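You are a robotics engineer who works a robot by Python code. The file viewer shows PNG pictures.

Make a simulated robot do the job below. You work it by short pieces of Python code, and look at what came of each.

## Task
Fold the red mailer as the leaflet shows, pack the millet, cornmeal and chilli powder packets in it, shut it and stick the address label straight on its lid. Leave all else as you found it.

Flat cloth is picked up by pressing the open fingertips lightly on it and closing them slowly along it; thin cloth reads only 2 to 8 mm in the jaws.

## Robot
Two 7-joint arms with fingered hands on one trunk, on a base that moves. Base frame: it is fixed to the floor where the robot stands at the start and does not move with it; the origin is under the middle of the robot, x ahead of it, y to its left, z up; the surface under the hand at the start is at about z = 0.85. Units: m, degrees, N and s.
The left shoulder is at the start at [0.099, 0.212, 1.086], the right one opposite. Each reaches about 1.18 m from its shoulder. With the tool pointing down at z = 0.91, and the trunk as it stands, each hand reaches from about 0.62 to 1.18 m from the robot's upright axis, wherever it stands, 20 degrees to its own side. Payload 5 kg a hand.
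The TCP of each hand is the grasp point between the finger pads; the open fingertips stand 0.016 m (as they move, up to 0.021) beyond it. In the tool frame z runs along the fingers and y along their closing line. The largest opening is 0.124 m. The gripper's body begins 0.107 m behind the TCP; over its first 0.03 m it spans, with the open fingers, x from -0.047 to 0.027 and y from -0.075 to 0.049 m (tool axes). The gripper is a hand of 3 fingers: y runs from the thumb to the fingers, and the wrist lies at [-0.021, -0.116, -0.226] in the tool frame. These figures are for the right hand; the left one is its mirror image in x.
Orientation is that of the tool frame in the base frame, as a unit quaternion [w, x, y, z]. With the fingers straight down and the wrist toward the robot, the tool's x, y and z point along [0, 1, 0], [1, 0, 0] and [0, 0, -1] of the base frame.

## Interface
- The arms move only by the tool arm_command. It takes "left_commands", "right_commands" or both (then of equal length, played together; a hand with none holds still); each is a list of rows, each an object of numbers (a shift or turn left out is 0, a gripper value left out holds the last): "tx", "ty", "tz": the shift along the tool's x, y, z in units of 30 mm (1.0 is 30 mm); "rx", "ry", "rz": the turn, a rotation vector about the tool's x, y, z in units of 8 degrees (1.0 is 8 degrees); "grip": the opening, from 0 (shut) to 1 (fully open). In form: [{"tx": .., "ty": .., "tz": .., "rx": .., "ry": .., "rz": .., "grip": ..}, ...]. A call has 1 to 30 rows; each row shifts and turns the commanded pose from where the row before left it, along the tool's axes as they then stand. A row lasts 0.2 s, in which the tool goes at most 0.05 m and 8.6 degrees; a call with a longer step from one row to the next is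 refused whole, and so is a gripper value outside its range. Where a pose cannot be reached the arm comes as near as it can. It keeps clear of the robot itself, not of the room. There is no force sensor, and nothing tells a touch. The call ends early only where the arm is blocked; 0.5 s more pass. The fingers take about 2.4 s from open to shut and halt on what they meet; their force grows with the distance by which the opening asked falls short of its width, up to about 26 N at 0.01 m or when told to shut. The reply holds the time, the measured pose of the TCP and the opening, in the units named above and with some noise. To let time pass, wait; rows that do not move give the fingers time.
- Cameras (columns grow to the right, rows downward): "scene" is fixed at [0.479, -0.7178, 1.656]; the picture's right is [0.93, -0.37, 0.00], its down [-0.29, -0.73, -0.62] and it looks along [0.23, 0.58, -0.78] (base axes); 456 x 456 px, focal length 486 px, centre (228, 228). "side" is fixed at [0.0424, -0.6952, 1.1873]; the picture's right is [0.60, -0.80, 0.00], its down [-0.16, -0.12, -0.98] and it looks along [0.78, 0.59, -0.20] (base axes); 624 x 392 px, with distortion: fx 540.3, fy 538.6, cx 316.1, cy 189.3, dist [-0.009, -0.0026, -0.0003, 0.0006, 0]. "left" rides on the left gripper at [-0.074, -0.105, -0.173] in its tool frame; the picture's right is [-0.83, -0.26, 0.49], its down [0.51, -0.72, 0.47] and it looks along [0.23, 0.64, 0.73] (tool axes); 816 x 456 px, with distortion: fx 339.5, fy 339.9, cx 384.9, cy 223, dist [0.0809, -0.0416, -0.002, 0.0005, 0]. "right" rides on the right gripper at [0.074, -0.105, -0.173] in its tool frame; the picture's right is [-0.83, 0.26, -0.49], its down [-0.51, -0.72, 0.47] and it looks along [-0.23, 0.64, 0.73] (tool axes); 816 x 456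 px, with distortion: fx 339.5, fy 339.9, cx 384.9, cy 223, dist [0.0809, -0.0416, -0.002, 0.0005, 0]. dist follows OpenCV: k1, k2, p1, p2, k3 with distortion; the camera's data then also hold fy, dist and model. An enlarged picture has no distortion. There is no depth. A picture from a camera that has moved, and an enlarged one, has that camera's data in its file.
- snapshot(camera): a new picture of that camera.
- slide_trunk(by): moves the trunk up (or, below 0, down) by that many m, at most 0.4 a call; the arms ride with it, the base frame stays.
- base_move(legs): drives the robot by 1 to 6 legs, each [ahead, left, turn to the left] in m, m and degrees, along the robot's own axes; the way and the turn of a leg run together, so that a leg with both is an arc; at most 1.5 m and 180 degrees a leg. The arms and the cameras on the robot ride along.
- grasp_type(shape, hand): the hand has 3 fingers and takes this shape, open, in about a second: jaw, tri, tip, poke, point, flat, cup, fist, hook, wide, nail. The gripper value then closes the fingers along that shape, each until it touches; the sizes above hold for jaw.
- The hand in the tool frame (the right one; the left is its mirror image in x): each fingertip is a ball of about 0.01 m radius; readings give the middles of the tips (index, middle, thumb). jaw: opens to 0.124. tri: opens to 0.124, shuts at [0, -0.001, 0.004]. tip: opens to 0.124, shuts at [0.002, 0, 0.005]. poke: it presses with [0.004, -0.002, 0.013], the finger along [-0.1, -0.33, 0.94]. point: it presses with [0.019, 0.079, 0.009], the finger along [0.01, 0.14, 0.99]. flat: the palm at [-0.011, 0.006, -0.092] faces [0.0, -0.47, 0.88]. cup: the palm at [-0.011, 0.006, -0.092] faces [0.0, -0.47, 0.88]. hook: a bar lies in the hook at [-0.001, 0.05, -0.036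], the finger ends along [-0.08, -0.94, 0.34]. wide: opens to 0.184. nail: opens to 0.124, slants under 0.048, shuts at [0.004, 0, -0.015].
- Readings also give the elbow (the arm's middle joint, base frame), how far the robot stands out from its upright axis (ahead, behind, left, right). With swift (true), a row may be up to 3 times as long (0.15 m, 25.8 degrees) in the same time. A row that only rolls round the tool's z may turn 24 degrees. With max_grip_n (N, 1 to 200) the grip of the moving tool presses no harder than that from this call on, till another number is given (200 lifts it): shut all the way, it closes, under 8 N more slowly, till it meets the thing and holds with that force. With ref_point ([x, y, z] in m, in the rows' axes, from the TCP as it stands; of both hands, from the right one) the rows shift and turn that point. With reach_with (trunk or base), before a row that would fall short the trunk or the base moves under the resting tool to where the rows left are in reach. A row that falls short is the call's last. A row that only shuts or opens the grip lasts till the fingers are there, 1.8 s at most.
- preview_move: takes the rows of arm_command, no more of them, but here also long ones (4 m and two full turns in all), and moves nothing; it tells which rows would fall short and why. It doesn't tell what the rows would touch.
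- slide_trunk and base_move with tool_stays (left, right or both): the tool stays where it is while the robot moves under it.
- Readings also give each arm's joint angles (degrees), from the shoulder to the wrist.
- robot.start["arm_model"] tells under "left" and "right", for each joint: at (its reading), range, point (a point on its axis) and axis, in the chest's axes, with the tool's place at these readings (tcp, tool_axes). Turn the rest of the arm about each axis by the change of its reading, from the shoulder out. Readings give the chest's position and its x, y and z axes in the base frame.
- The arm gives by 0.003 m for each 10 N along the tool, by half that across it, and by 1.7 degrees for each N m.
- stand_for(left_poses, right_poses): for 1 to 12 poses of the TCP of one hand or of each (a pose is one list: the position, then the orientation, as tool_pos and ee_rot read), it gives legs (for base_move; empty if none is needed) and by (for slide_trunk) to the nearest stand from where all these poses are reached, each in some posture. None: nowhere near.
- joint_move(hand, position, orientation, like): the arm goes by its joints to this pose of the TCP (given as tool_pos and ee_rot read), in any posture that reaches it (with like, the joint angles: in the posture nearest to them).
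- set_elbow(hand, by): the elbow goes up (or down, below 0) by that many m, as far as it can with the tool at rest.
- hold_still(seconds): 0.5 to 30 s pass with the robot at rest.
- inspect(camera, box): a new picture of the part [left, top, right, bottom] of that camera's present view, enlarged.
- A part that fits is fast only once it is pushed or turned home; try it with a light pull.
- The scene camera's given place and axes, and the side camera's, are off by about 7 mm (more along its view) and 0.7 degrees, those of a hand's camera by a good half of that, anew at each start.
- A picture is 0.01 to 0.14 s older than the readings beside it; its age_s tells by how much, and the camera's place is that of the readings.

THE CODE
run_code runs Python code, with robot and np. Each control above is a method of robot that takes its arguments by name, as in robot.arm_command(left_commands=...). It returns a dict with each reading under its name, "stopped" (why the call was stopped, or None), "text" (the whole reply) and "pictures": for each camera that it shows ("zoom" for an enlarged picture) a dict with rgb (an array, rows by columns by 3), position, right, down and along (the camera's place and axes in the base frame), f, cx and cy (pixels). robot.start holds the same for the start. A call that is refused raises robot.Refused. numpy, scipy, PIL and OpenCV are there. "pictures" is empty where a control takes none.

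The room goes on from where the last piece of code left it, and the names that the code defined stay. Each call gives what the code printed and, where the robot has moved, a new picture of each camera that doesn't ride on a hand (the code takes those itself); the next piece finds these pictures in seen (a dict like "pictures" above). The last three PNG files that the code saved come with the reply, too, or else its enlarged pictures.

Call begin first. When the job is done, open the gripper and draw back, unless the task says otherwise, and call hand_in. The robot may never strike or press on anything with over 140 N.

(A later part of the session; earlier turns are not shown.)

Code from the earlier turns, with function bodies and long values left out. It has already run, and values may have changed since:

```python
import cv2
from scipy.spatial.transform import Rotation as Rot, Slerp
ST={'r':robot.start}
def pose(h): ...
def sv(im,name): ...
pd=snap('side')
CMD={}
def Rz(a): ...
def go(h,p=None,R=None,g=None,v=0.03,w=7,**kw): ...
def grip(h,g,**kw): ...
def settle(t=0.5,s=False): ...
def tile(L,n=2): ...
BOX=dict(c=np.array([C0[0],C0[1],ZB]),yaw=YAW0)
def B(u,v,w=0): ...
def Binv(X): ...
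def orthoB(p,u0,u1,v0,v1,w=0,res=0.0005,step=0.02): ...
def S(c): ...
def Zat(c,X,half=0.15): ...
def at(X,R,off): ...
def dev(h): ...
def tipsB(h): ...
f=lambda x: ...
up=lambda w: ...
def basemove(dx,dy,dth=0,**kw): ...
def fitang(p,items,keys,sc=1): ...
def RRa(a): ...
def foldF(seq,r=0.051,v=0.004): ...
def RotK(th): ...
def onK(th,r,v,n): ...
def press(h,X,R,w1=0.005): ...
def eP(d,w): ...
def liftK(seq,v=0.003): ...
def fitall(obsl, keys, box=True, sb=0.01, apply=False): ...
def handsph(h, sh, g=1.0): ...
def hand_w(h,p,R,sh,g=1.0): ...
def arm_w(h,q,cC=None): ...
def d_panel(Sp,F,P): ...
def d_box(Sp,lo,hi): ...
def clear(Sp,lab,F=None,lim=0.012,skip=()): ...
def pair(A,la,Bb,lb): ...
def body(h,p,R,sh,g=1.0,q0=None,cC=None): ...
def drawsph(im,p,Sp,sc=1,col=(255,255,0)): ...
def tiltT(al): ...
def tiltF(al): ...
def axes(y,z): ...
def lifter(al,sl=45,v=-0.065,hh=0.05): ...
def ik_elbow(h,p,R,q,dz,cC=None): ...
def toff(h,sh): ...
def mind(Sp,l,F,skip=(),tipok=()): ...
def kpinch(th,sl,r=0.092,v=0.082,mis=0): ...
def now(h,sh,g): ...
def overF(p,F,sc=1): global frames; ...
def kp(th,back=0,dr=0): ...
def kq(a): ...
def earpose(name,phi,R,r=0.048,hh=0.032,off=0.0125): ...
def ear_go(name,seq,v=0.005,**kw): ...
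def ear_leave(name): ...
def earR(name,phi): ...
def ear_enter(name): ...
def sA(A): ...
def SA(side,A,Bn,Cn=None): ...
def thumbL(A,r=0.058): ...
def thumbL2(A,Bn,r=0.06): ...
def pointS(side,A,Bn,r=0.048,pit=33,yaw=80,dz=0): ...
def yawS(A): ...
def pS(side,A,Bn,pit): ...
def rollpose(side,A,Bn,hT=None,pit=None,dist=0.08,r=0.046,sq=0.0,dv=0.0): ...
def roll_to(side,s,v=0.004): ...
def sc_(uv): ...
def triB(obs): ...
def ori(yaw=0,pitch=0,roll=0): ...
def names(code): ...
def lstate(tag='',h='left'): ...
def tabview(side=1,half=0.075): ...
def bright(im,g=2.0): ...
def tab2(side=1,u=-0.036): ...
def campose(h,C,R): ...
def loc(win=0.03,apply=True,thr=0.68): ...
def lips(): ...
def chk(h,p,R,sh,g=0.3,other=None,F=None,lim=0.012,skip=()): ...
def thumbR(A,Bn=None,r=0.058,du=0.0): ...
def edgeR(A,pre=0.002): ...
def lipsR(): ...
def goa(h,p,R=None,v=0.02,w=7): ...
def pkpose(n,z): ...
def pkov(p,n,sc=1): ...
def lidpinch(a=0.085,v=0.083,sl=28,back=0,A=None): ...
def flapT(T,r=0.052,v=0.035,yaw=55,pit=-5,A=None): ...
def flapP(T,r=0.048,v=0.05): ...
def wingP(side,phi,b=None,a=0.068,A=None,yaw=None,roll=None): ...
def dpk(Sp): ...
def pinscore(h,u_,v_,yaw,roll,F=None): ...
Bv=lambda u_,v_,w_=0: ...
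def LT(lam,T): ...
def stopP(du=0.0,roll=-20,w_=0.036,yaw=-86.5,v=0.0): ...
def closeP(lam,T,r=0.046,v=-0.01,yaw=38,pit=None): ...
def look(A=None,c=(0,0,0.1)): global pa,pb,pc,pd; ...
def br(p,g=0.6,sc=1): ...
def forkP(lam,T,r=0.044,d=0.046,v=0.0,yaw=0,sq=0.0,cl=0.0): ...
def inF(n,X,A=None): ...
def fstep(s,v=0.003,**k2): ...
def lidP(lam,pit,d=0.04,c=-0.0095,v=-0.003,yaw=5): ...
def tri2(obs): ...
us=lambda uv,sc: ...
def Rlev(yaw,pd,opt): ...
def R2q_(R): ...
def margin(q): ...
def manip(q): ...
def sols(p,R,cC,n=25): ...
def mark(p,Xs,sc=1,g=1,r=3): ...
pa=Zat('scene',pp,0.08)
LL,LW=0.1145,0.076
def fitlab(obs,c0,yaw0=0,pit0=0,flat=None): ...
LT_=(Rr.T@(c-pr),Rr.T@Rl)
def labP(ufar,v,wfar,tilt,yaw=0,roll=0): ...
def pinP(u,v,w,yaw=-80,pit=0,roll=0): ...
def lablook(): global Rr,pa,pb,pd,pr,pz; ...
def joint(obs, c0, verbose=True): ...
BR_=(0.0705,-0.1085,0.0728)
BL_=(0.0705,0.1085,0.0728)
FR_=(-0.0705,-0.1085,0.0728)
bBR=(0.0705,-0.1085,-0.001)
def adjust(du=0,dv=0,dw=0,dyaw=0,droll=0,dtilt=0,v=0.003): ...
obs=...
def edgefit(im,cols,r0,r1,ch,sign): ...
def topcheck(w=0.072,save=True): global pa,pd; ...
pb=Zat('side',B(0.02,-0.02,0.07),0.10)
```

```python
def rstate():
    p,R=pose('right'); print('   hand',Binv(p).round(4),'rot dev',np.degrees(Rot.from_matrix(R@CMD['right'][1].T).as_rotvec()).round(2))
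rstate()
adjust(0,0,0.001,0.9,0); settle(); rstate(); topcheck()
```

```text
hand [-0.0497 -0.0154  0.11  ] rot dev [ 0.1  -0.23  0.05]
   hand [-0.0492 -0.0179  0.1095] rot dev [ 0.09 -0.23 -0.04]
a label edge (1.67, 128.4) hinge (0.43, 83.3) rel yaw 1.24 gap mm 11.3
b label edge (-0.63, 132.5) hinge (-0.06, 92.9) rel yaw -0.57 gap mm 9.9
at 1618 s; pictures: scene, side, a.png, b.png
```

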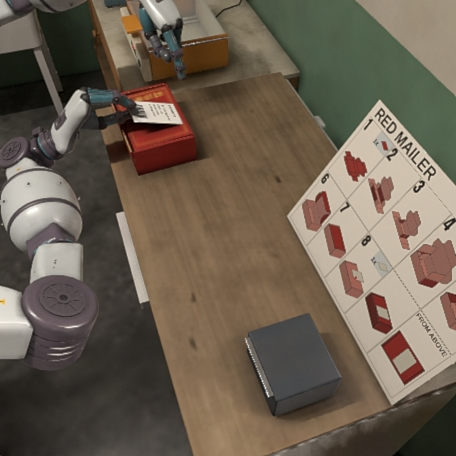

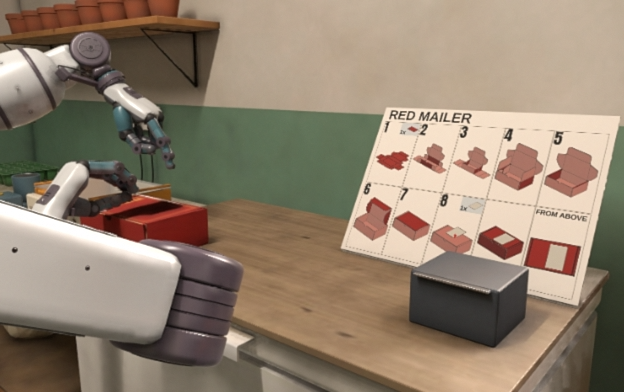

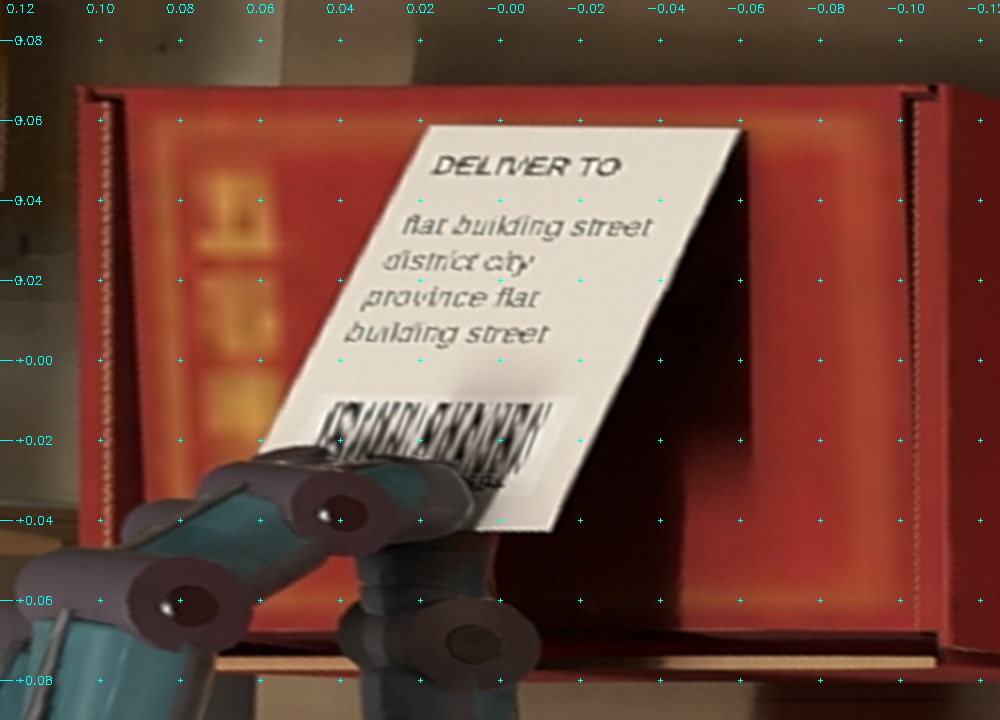

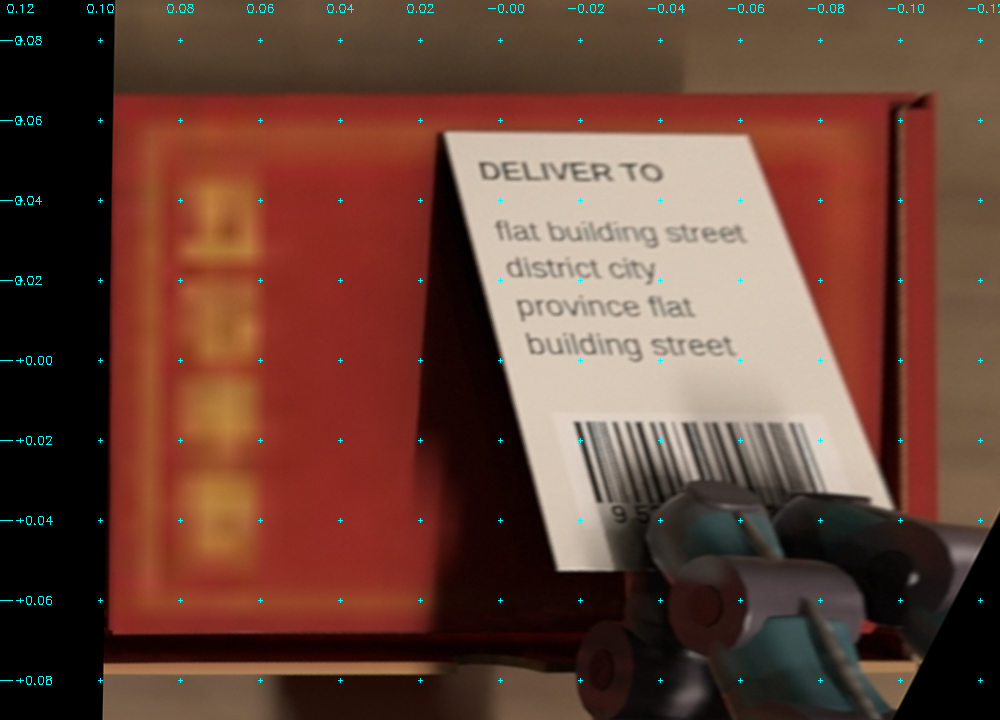

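```python
adjust(0,0,-0.003,0.45,0); settle(); rstate()
def topcheck(w=0.072,save=True,cols=(460,700)):
    global pa,pd
    pa=Zat('scene',B(0,0,0.07),0.14); pd=Zat('left',B(0,-0.0,0.07),0.19)
    for nm,p in (('a',pa),('b',pd)):
        im=orthoB(p,-0.09,0.09,-0.125,0.125,w,0.00025,0)
        e1=edgefit(im,np.arange(*cols,6),108,150,lambda q:q[:,2],1); e2=edgefit(im,np.arange(200,840,8),60,118,lambda q:(q[:,0]-q[:,1])/(q.sum(1)+30)*255,1)
        print(nm,'label edge',e1,'hinge',e2,'rel yaw',round(e1[0]-e2[0],2),'gap mm',round((e1[1]-e2[1])*0.25,1))
        if save: sv(orthoB(p,-0.09,0.09,-0.125,0.125,w,0.00025,0.02),nm+'.png')
topcheck(save=False)
q=pinP(0.049,-0.019,0.095,-68); print(chk('left',*q,'point',lim=0.03,other=(*pose('right'),'jaw',0.0)))
go('left',q[0]+up(0.02),q[1],v=0.01); goa('left',*q,v=0.005); print(tipsB('left')[0])
pa=Zat('scene',B(0.03,-0.02,0.08),0.085); pb=Zat('side',B(0.02,-0.02,0.08),0.10); pd=Zat('left',B(0.03,-0.02,0.07),0.12)
sv(br(pa,0.8,2),'a.png'); sv(br(pd,0.8,1),'b.png'); sv(br(pb,0.7,2),'c.png')
```

```text
hand [-0.0495 -0.018   0.1066] rot dev [ 0.06 -0.12  0.2 ]
a label edge (-0.22, 126.1) hinge (0.42, 83.3) rel yaw -0.64 gap mm 10.7
b label edge (-0.3, 133.1) hinge (-0.06, 92.9) rel yaw -0.24 gap mm 10.0
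[True, [95.0, 42.0, -45.0, 81.0, 89.0, -83.0, -39.0], {'K': ('ixT', 22), 'LID': ('ixT', 13)}, ('th1', 'ixT', 59)]
[ 0.0478 -0.0183  0.0941]
at 1624 s; pictures: scene, side, a.png, b.png, c.png
```

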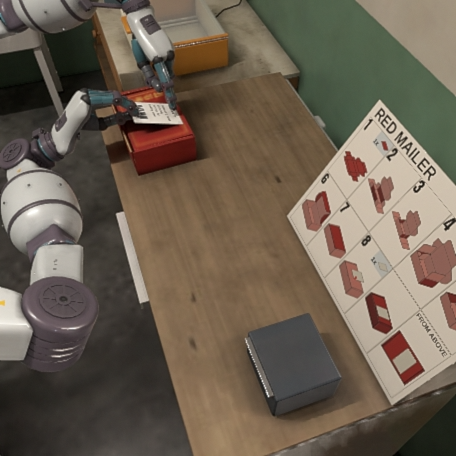

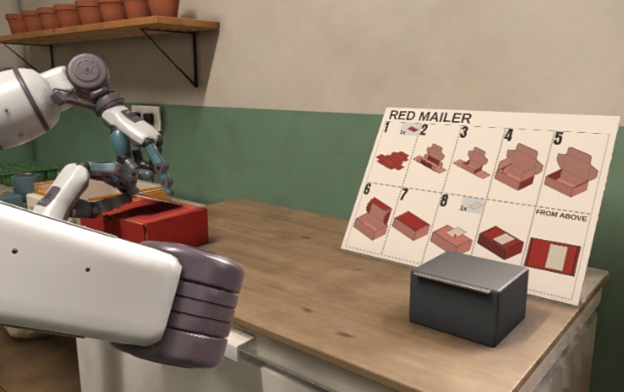

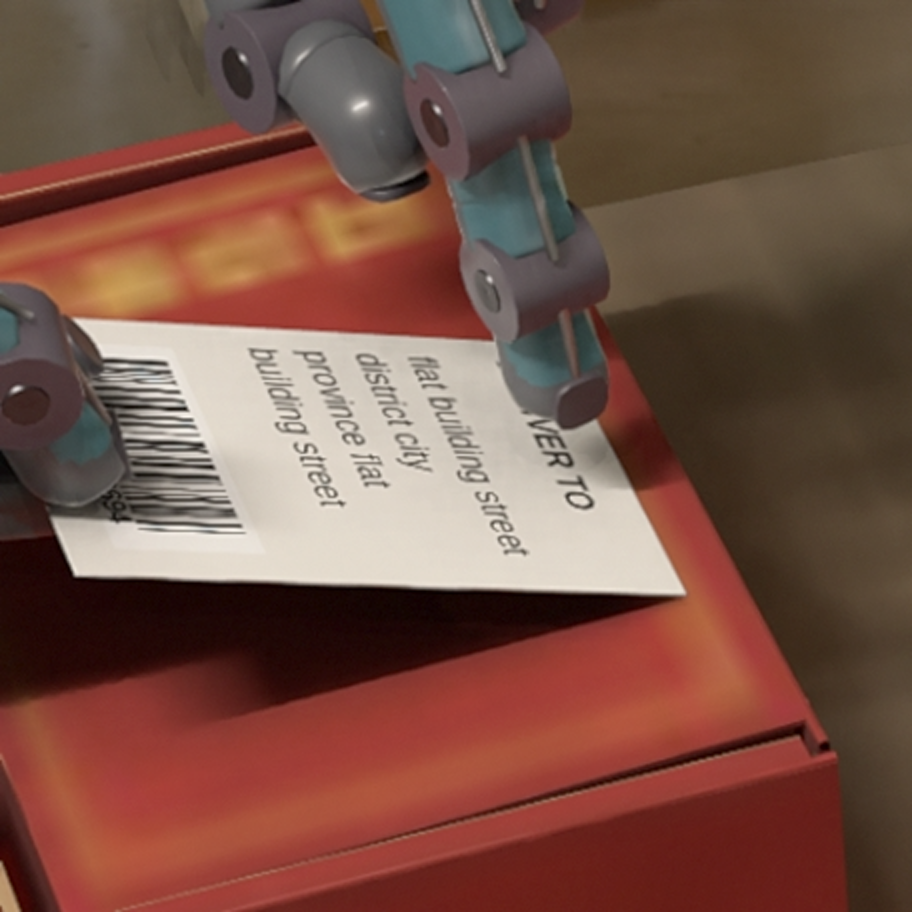

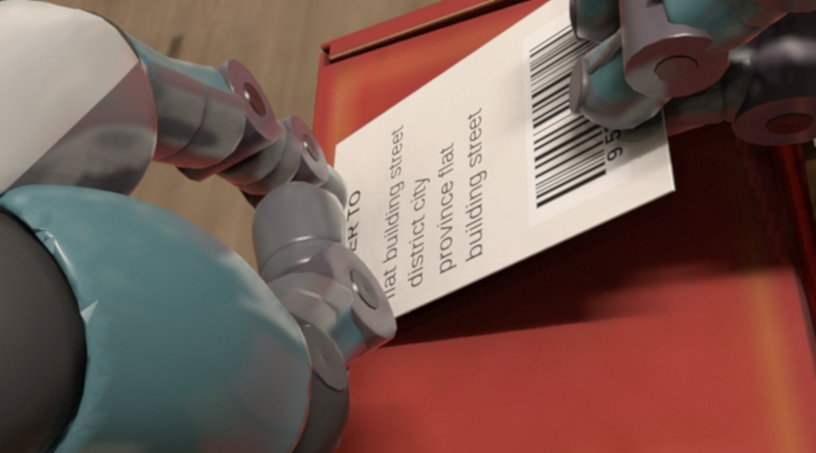

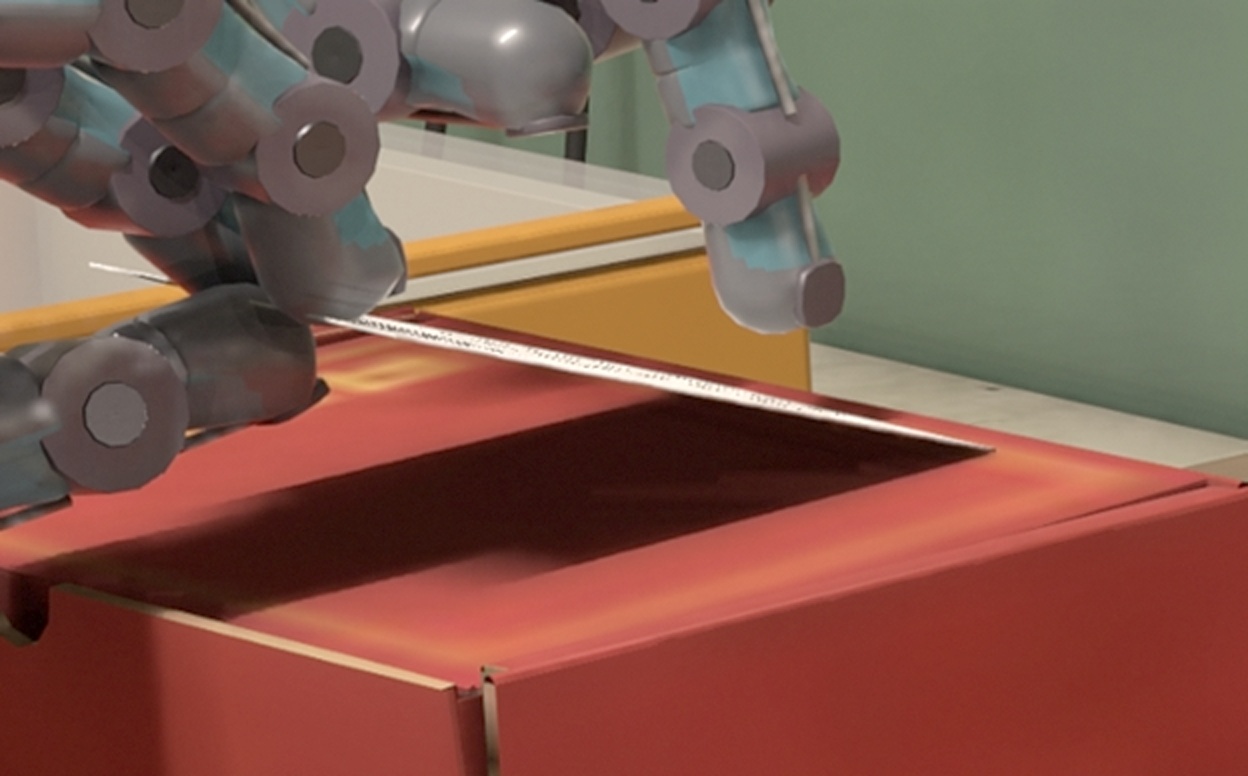

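```python
Xt=tri2([(pa,us((553,375),2)),(pb,us((772,275),2))])[0]; Xc=tri2([(pa,us((686,595),2)),(pb,us((995,451),2))])[0]
d=Binv(Xt)-Binv(Xc); print(Binv(Xt).round(4),Binv(Xc).round(4),d.round(4))
du=float(np.clip(-0.009-d[0],-0.004,0.004)); dv=float(np.clip(0.038-d[1],-0.005,0.005)); print(du,dv)
pL=CMD['left'][0]+Bv(du,dv,0)
for dz in (0.006,0.010,0.013,0.016):
    go('left',pL-up(dz),v=0.002); settle(); print(dz,tipsB('left')[0],dev('left'),dev('right'))
    if dev('left')[2]>2.5: break
pa=Zat('scene',B(0.0,-0.02,0.08),0.1); pb=Zat('side',B(0.02,-0.02,0.08),0.10)
sv(br(pa,0.8,2),'a.png'); sv(br(pb,0.7,2),'c.png')
```

```text
[ 0.0477 -0.0201  0.0945] [ 0.0591 -0.0577  0.0694] [-0.0114  0.0376  0.0252]
0.0023678148511971035 0.0003936550982467299
0.006 [ 0.0493 -0.0165  0.0886] [-2.4  1.1 -0.2] [ 0.4  0.3 -0.5]
0.01 [ 0.0494 -0.0175  0.086 ] [-2.3  0.1  1.2] [ 0.4  0.3 -0.5]
0.013 [ 0.0513 -0.0162  0.0831] [-0.4  1.4  1.2] [ 0.4  0.3 -0.5]
  dev left [-2.2  1.   1.1] mm 0.5 deg
0.016 [ 0.0503 -0.0177  0.081 ] [-2.2  1.   1. ] [ 0.3  0.3 -0.5]
at 1629 s; pictures: scene, side, a.png, c.png
```

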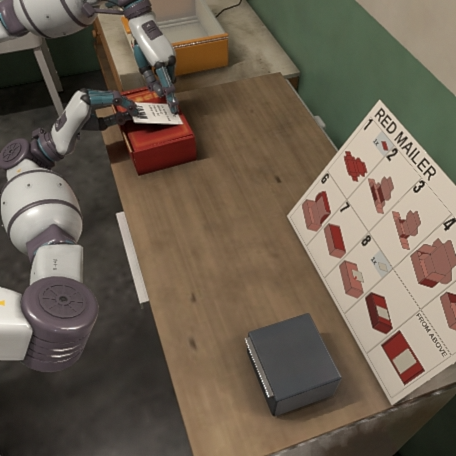

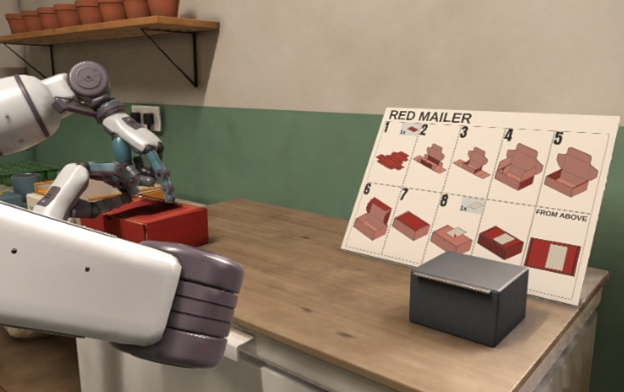

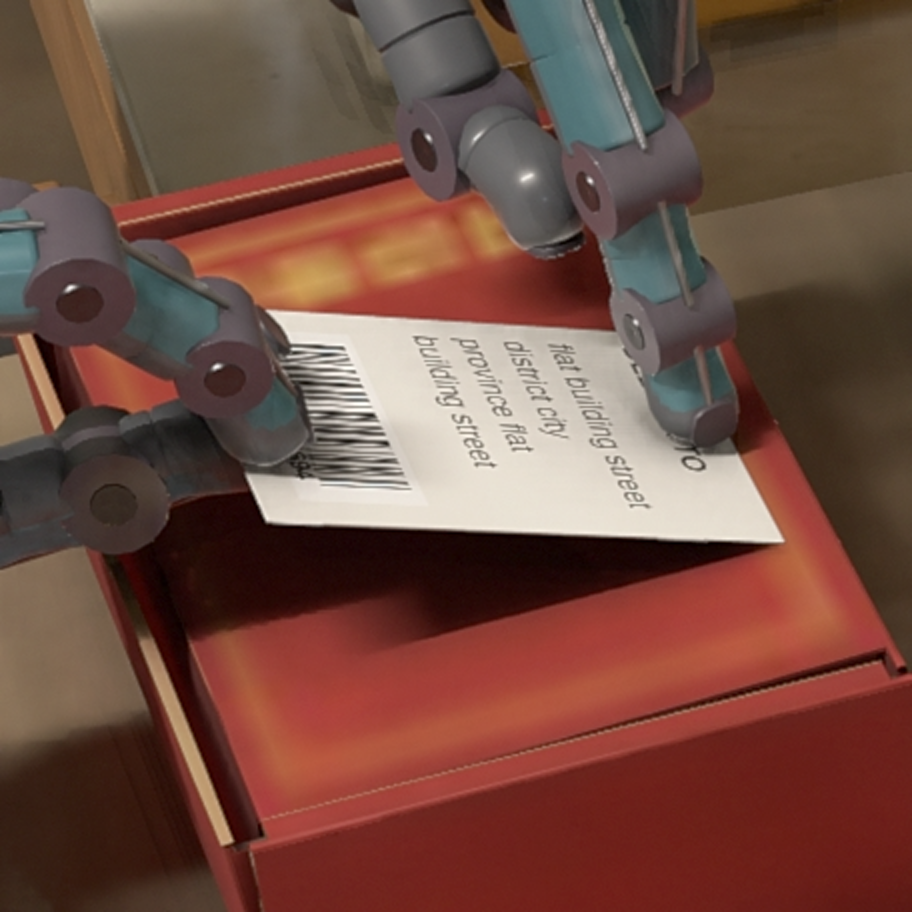

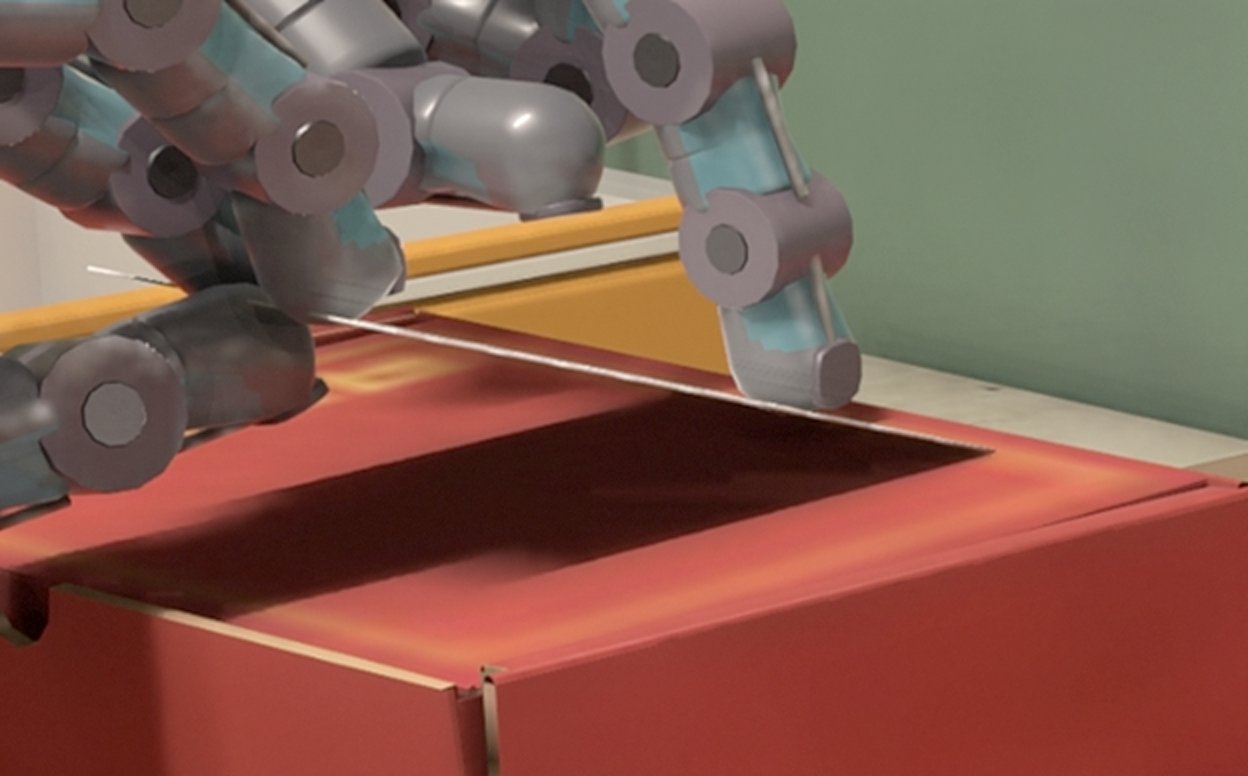

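```python
for dz in (0.018,0.0195):
    go('left',pL-up(dz),v=0.002); settle(); print(dz,tipsB('left')[0],dev('left'),dev('right'))
pb1=Zat('side',B(0.02,-0.02,0.08),0.10)
grip('right',0.05); settle(); print(ST['r']['right_opening'],tipsB('right'),tipsB('left')[0],dev('left'))
pa=Zat('scene',B(0.0,-0.02,0.08),0.1); pb=Zat('side',B(0.02,-0.02,0.08),0.10)
sv(br(pa,0.8,2),'a.png'); sv(br(pb1,0.7,1.5),'b.png'); sv(br(pb,0.7,1.5),'c.png')
```

```text
dev left [-2.3  1.   2.7] mm 0.7 deg
0.018 [ 0.0511 -0.018   0.081 ] [-1.2  0.7  2.5] [ 0.2  0.2 -0.5]
  dev left [-1.8  0.8  4.4] mm 1.0 deg
0.0195 [ 0.0519 -0.0193  0.0819] [-1.7  0.5  4.2] [ 0.1  0.2 -0.4]
0.0055 [[-0.0416 -0.01    0.1164]
 [-0.0437 -0.0345  0.1177]
 [-0.0495 -0.0181  0.0952]] [ 0.0513 -0.018   0.0803] [-2.   0.8  3. ]
at 1633 s; pictures: scene, side, a.png, b.png, c.png
```

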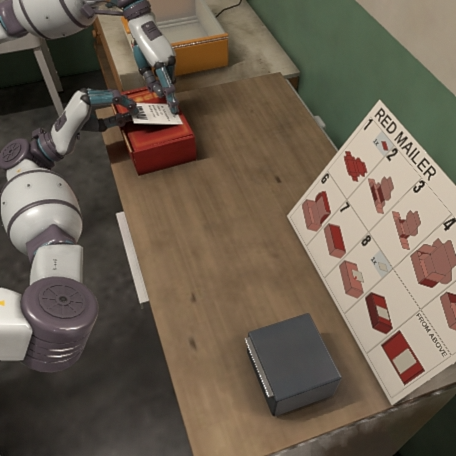

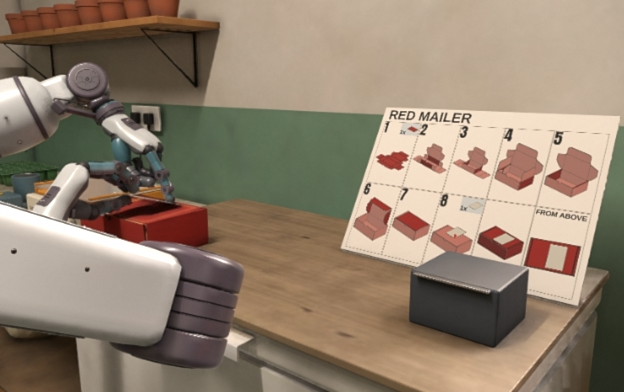

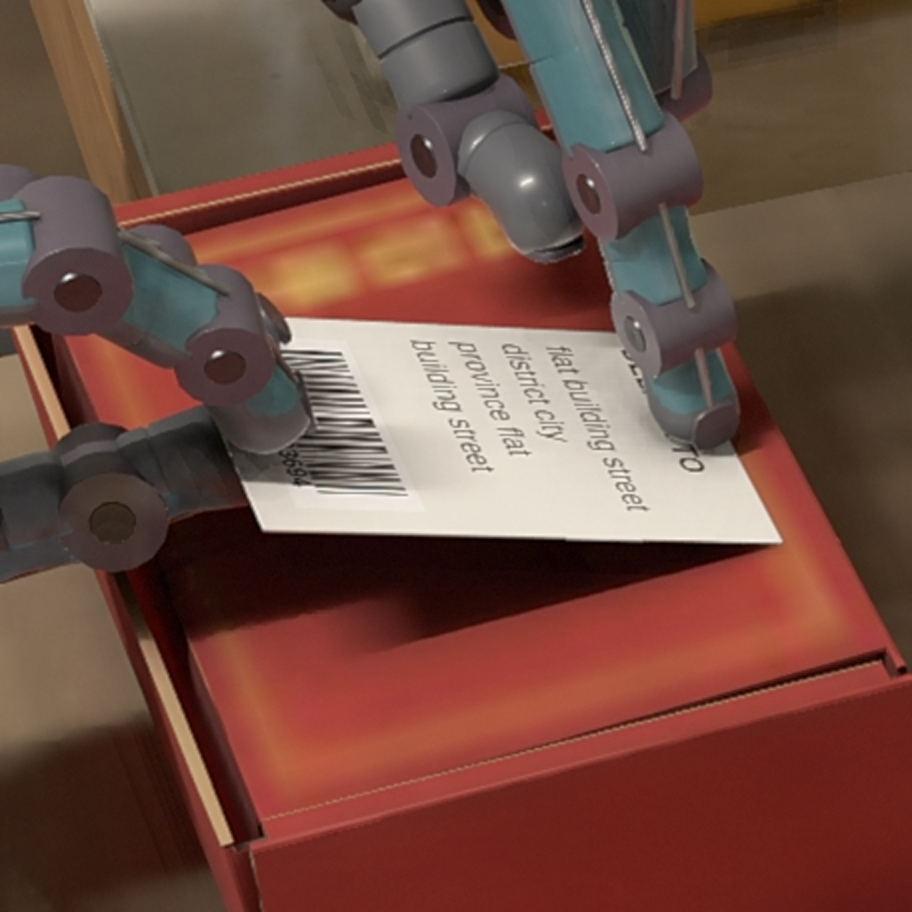

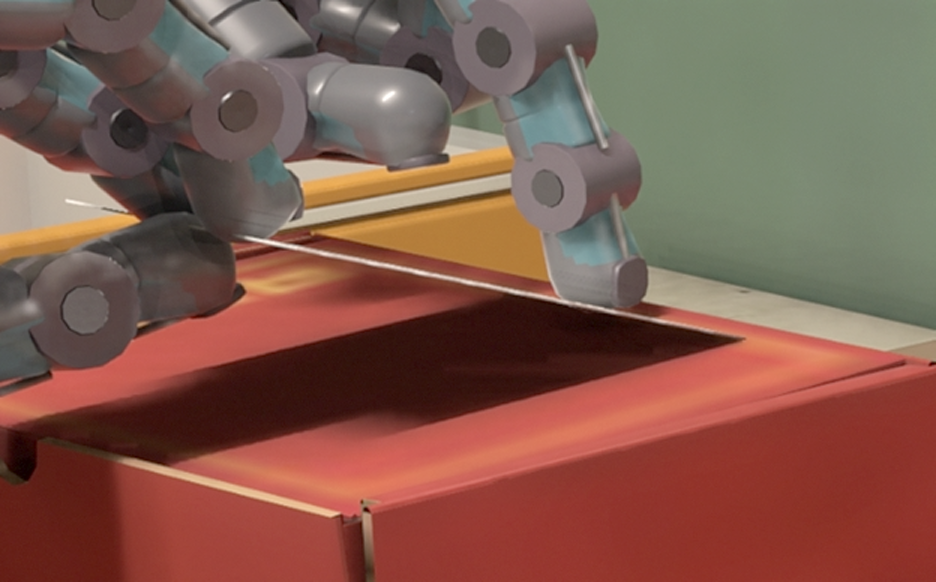

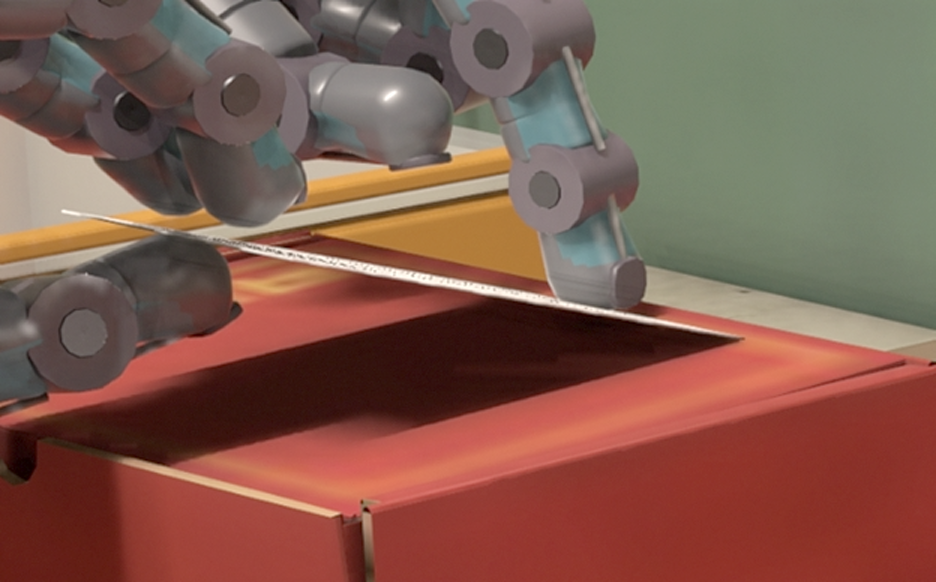

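```python
go('left',pL-up(0.0215),v=0.002)
p0r=CMD['right'][0].copy(); ims=[]
for du_ in (0.006,0.012,0.018,0.03):
    go('right',p0r+Bv(-du_,0,0),v=0.0015); settle(); print(du_,tipsB('left')[0],dev('left'),dev('right')); ims.append(br(Zat('side',B(0.0,-0.02,0.08),0.11),0.7))
sv(tile(ims),'c.png')
pa=Zat('scene',B(0,0,0.07),0.14); sv(orthoB(pa,-0.09,0.09,-0.125,0.125,0.071,0.00025,0.02),'a.png')
```

```text
dev left [-1.9  0.1  5.8] mm 1.5 deg
0.006 [ 0.0513 -0.0185  0.0809] [-1.8  0.4  5.5] [0.9 0.1 0.5]
0.012 [ 0.0508 -0.0173  0.0794] [-2.3  0.2  3.9] [ 0.9 -0.3 -0.9]
0.018 [ 0.0498 -0.0178  0.0778] [-3.1 -0.1  3.5] [-0.4  0.4 -1.1]
0.03 [ 0.0496 -0.0176  0.0763] [-2.7  1.4  2.2] [-0.5  0.8 -1.3]
at 1642 s; pictures: scene, side, c.png, a.png
```

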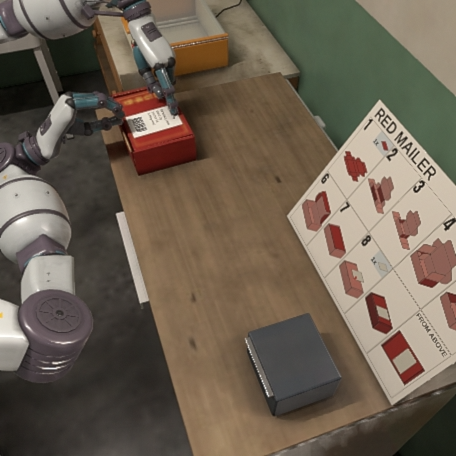

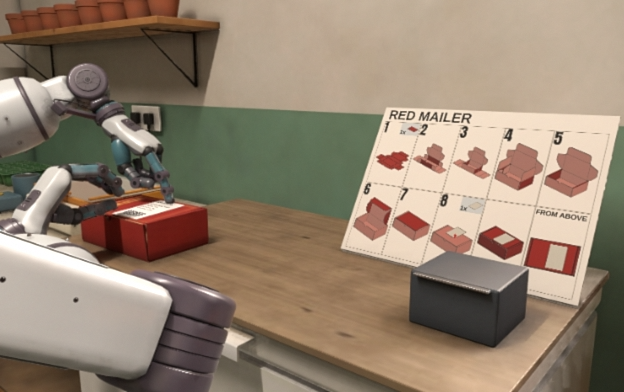

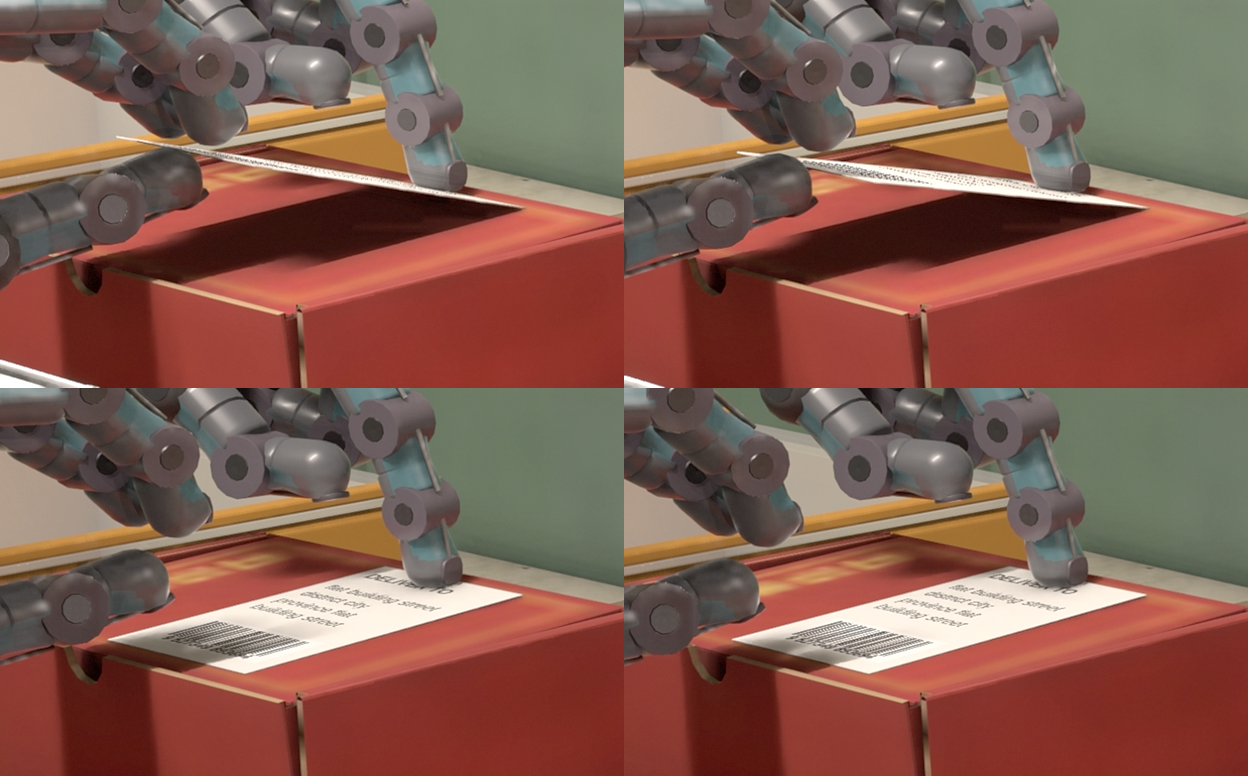

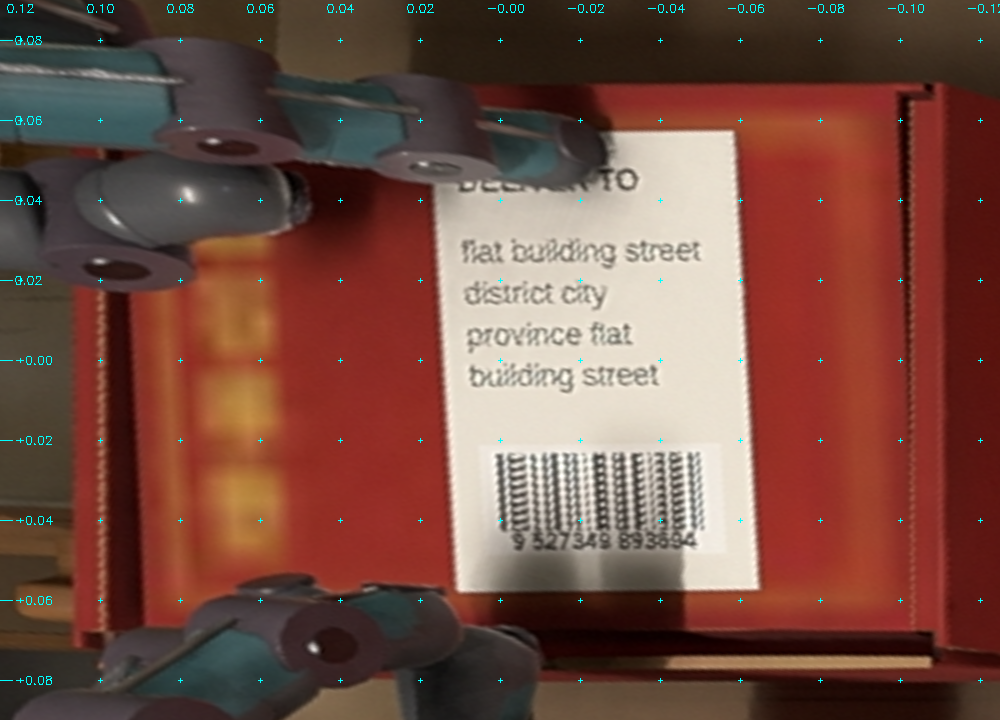

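```python
go('left',pL-up(0.024),v=0.002); settle(1); print(tipsB('left')[0],dev('left'))
go('right',CMD['right'][0]+Bv(-0.03,0,0.02),v=0.01); go('right',CMD['right'][0]+Bv(-0.02,-0.17,0.04),v=0.025)
def wl(u): return 0.0765+(u-0.05)*0.028
Rpin=CMD['left'][1]
def dab(u,v,dep=0.0045,hold=0.8):
    P=lambda w: at(B(u,v,w),Rpin,toff('left','point'))
    go('left',CMD['left'][0]+up(0.012),v=0.006)
    goa('left',P(wl(u)+0.008),Rpin,v=0.012)
    go('left',P(wl(u)-dep),v=0.003); settle(hold); print((u,v),tipsB('left')[0],dev('left'))
for u,v in [(0.0,-0.019),(-0.045,-0.019)]: dab(u,v)
go('left',CMD['left'][0]+up(0.03),v=0.01)
pa=Zat('scene',B(0,0,0.07),0.14); sv(orthoB(pa,-0.09,0.09,-0.125,0.125,0.070,0.00025,0.02),'a.png')
```

```text
dev left [-2.5  1.4  5.6] mm 1.4 deg
[ 0.0501 -0.017   0.0785] [-2.3  1.5  5.2]
  dev left [-2.6  0.2  1.5] mm 0.2 deg
  dev left [-2.2  1.5  4.1] mm 0.8 deg
(0.0, -0.019) [-0.0002 -0.0182  0.0758] [-2.   1.1  4.4]
  dev left [-2.1  1.8 -0.5] mm 0.3 deg
  dev left [ 1.9 -2.4 -0.8] mm 0.2 deg
  dev left [ 0.6 -0.1  3.5] mm 0.8 deg
(-0.045, -0.019) [-0.0437 -0.0193  0.0736] [ 0.7 -0.4  3.5]
at 1661 s; pictures: scene, side, a.png
```

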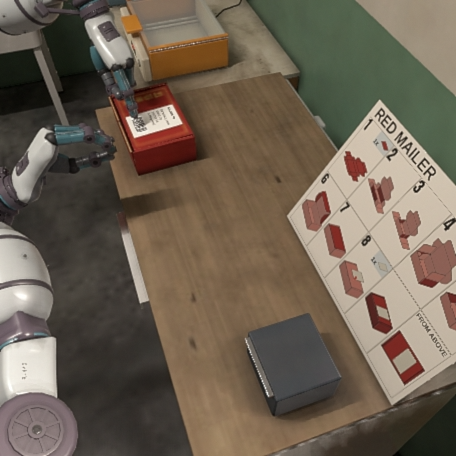

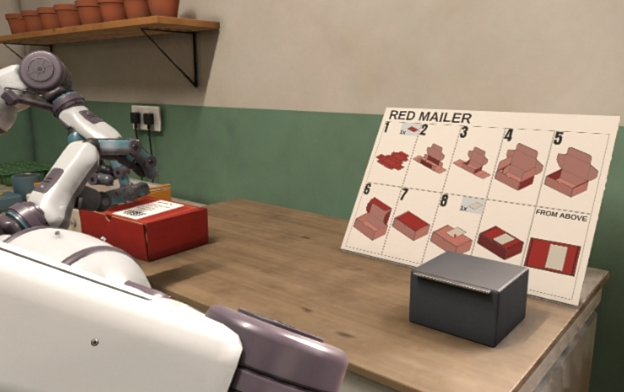

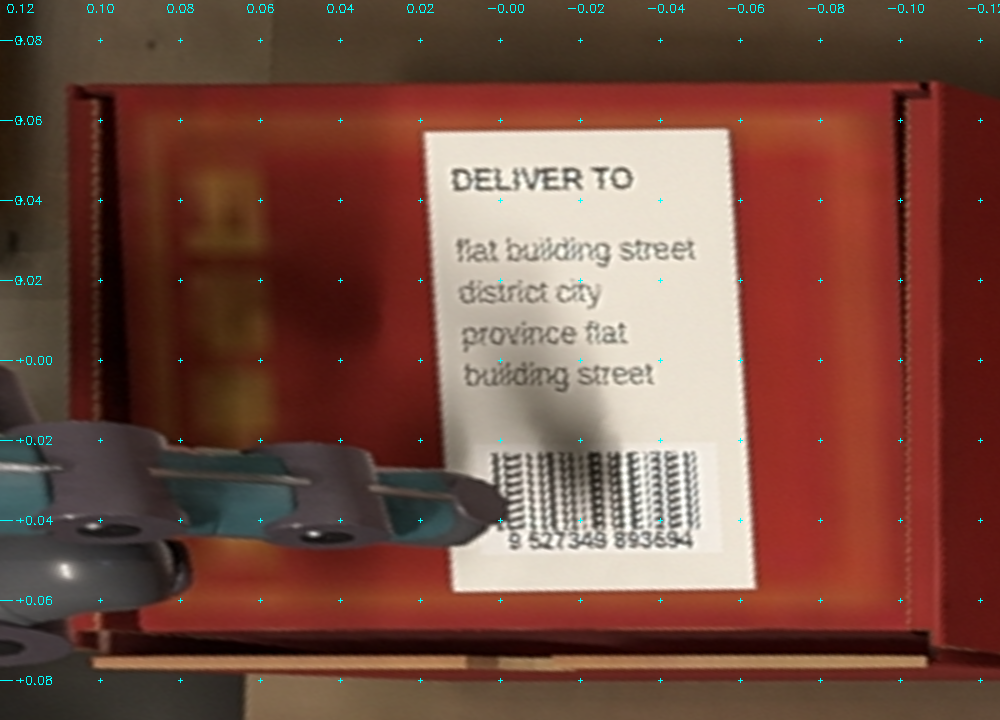

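```python
for u,v in [(-0.046,0.009),(-0.046,-0.047),(-0.022,-0.047),(-0.022,-0.019),(-0.022,0.009),(0.0,0.009),(0.0,-0.047),(0.024,-0.047),(0.024,-0.019),(0.024,0.009),(0.047,0.009),(0.047,-0.047)]: dab(u,v,0.005)
go('left',CMD['left'][0]+up(0.03),v=0.01); go('left',*pinP(0.085,0.02,0.14,-65),v=0.015); settle()
topcheck()
```

```text
dev left [-0.9 -0.3  3.8] mm 0.9 deg
(-0.046, 0.009) [-0.0459  0.0086  0.0733] [-0.5 -0.5  3.6]
  dev left [ 0.5 -1.   4.2] mm 0.6 deg
(-0.046, -0.047) [-0.0446 -0.0481  0.0745] [ 0.3 -1.1  3.8]
  dev left [-1.3  0.2  3.2] mm 0.9 deg
(-0.022, -0.047) [-0.0219 -0.0474  0.0738] [-1.2  0.2  3.4]
  dev left [-2.  -2.1  1.4] mm 0.2 deg
  dev left [-0.1  1.5  2.6] mm 1.1 deg
(-0.022, -0.019) [-0.0202 -0.0197  0.0751] [ 0.8 -0.4  3.8]
  dev left [0.2 1.4 5. ] mm 0.7 deg
(-0.022, 0.009) [-0.0211  0.0102  0.0748] [0.2 1.5 5.1]
  dev left [0.7 0.5 3.8] mm 1.0 deg
(0.0, 0.009) [0.0016 0.0079 0.0765] [ 0.  -1.3  4.3]
  dev left [ 0.1 -1.4  4. ] mm 1.0 deg
(0.0, -0.047) [ 0.0013 -0.0488  0.0759] [ 0.1 -1.6  4.2]
  dev left [-0.3 -2.5 -0.2] mm 0.2 deg
  dev left [-1.1  0.3  4.8] mm 1.0 deg
(0.024, -0.047) [ 0.0234 -0.0479  0.0776] [-1.  -0.1  4.3]
  dev left [0.5 0.5 3.8] mm 0.9 deg
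(0.024, -0.019) [ 0.0262 -0.019   0.0761] [ 0.9 -0.   4. ]
  dev left [-0.4 -0.8  3.1] mm 1.3 deg
(0.024, 0.009) [0.0257 0.0078 0.0761] [-0.2 -1.1  3.4]
  dev left [-1.5 -0.5 -2.1] mm 0.3 deg
  dev left [ 0.1 -0.5  4.6] mm 1.0 deg
(0.047, 0.009) [0.0479 0.0076 0.0773] [ 0.  -0.9  5. ]
  dev left [ 3.1 -0.8  1.2] mm 0.2 deg
  dev left [-0.5  1.1  3.6] mm 1.2 deg
(0.047, -0.047) [ 0.0478 -0.0467  0.0796] [0.1 0.2 5.8]
a label edge (0.57, 132.5) hinge (0.43, 83.5) rel yaw 0.14 gap mm 12.2
b label edge (0.55, 133.3) hinge (-0.04, 87.0) rel yaw 0.59 gap mm 11.6
at 1732 s; pictures: scene, side, a.png, b.png
```

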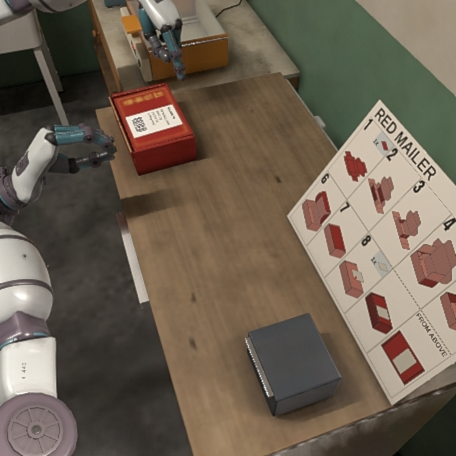

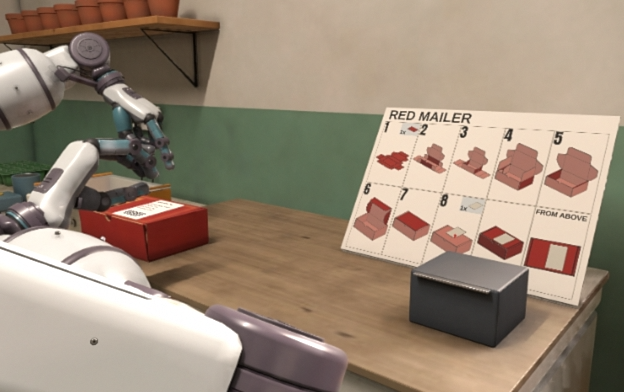

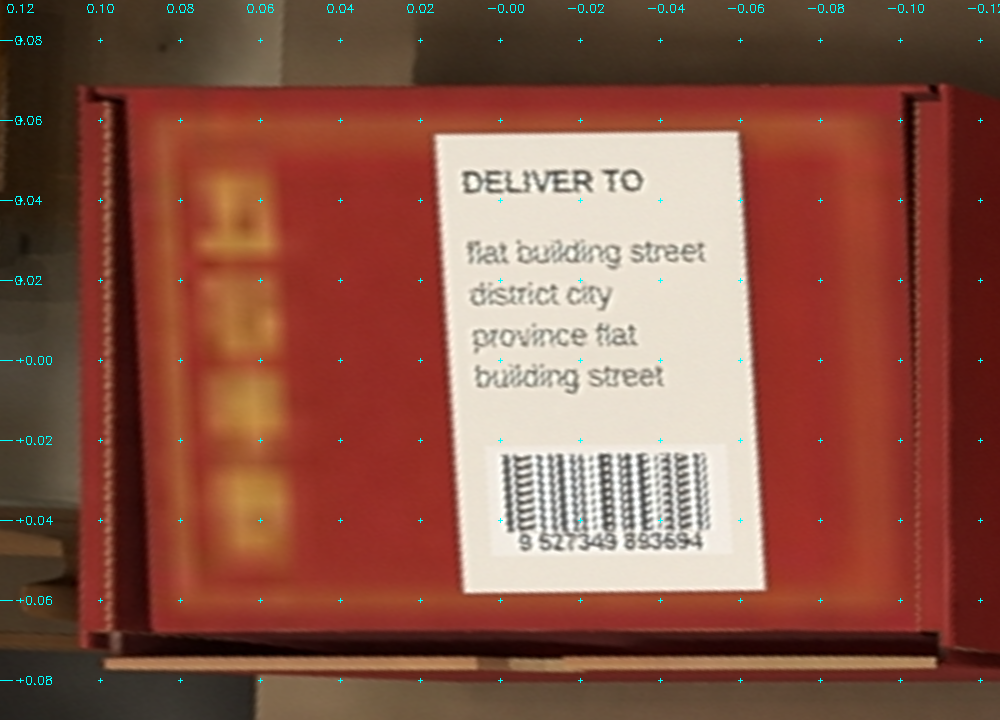

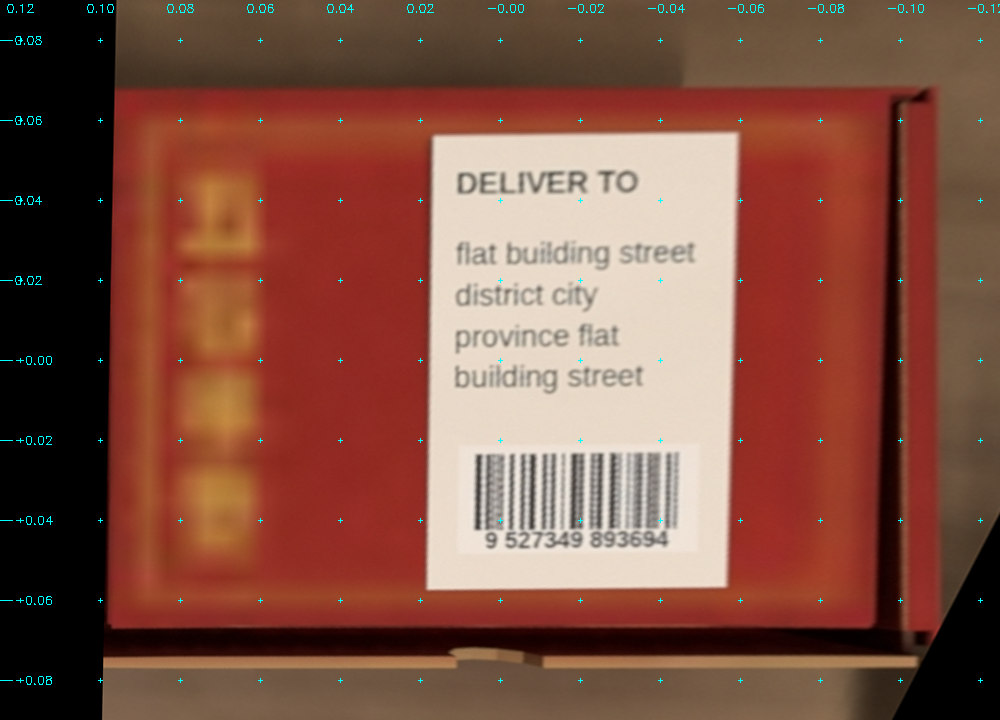

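```python
before=orthoB(Zat('scene',B(0,0,0.07),0.14),-0.09,0.09,-0.125,0.125,0.070,0.00025,0)
P=lambda u,v,w: at(B(u,v,w),Rpin,toff('left','point'))
go('left',P(0.0,-0.015,0.095),Rpin,v=0.015); goa('left',P(0.0,-0.015,0.083),Rpin,v=0.005)
go('left',P(0.0,-0.015,wl(0)-0.003),v=0.002); settle(); print(tipsB('left')[0],dev('left'))
go('left',P(0.0,-0.023,wl(0)-0.003),v=0.002); settle(); print(tipsB('left')[0],dev('left'))
go('left',CMD['left'][0]+up(0.03),v=0.006); go('left',*pinP(0.085,0.02,0.14,-65),v=0.015); settle()
after=orthoB(Zat('scene',B(0,0,0.07),0.14),-0.09,0.09,-0.125,0.125,0.070,0.00025,0)
def shift(a,b,box):
    x0,y0,x1,y1=box; r=cv2.matchTemplate(b,a[y0:y1,x0:x1],cv2.TM_CCOEFF_NORMED); j,i=np.unravel_index(np.argmax(r),r.shape); return (i-x0)*0.25,(j-y0)*0.25,round(float(r.max()),3)
print('label top',shift(before,after,(410,110,760,220)),'label bottom',shift(before,after,(430,500,780,610)),'print',shift(before,after,(100,150,330,600)),'corner',shift(before,after,(850,60,980,200)))
sv(np.vstack([before,after])[::2,::2],'a.png')
```

```text
[ 0.0012 -0.0168  0.0751] [ 0.4 -1.8  1.4]
  dev left [-0.2  1.   4.1] mm 1.1 deg
[ 0.0004 -0.0219  0.0756] [-0.5  1.1  2.7]
label top (np.float64(0.0), np.float64(0.0), 1.0) label bottom (np.float64(0.0), np.float64(0.0), 0.999) print (np.float64(0.0), np.float64(0.0), 0.999) corner (np.float64(0.0), np.float64(0.0), 0.998)
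at 1744 s; pictures: scene, side, a.png
```

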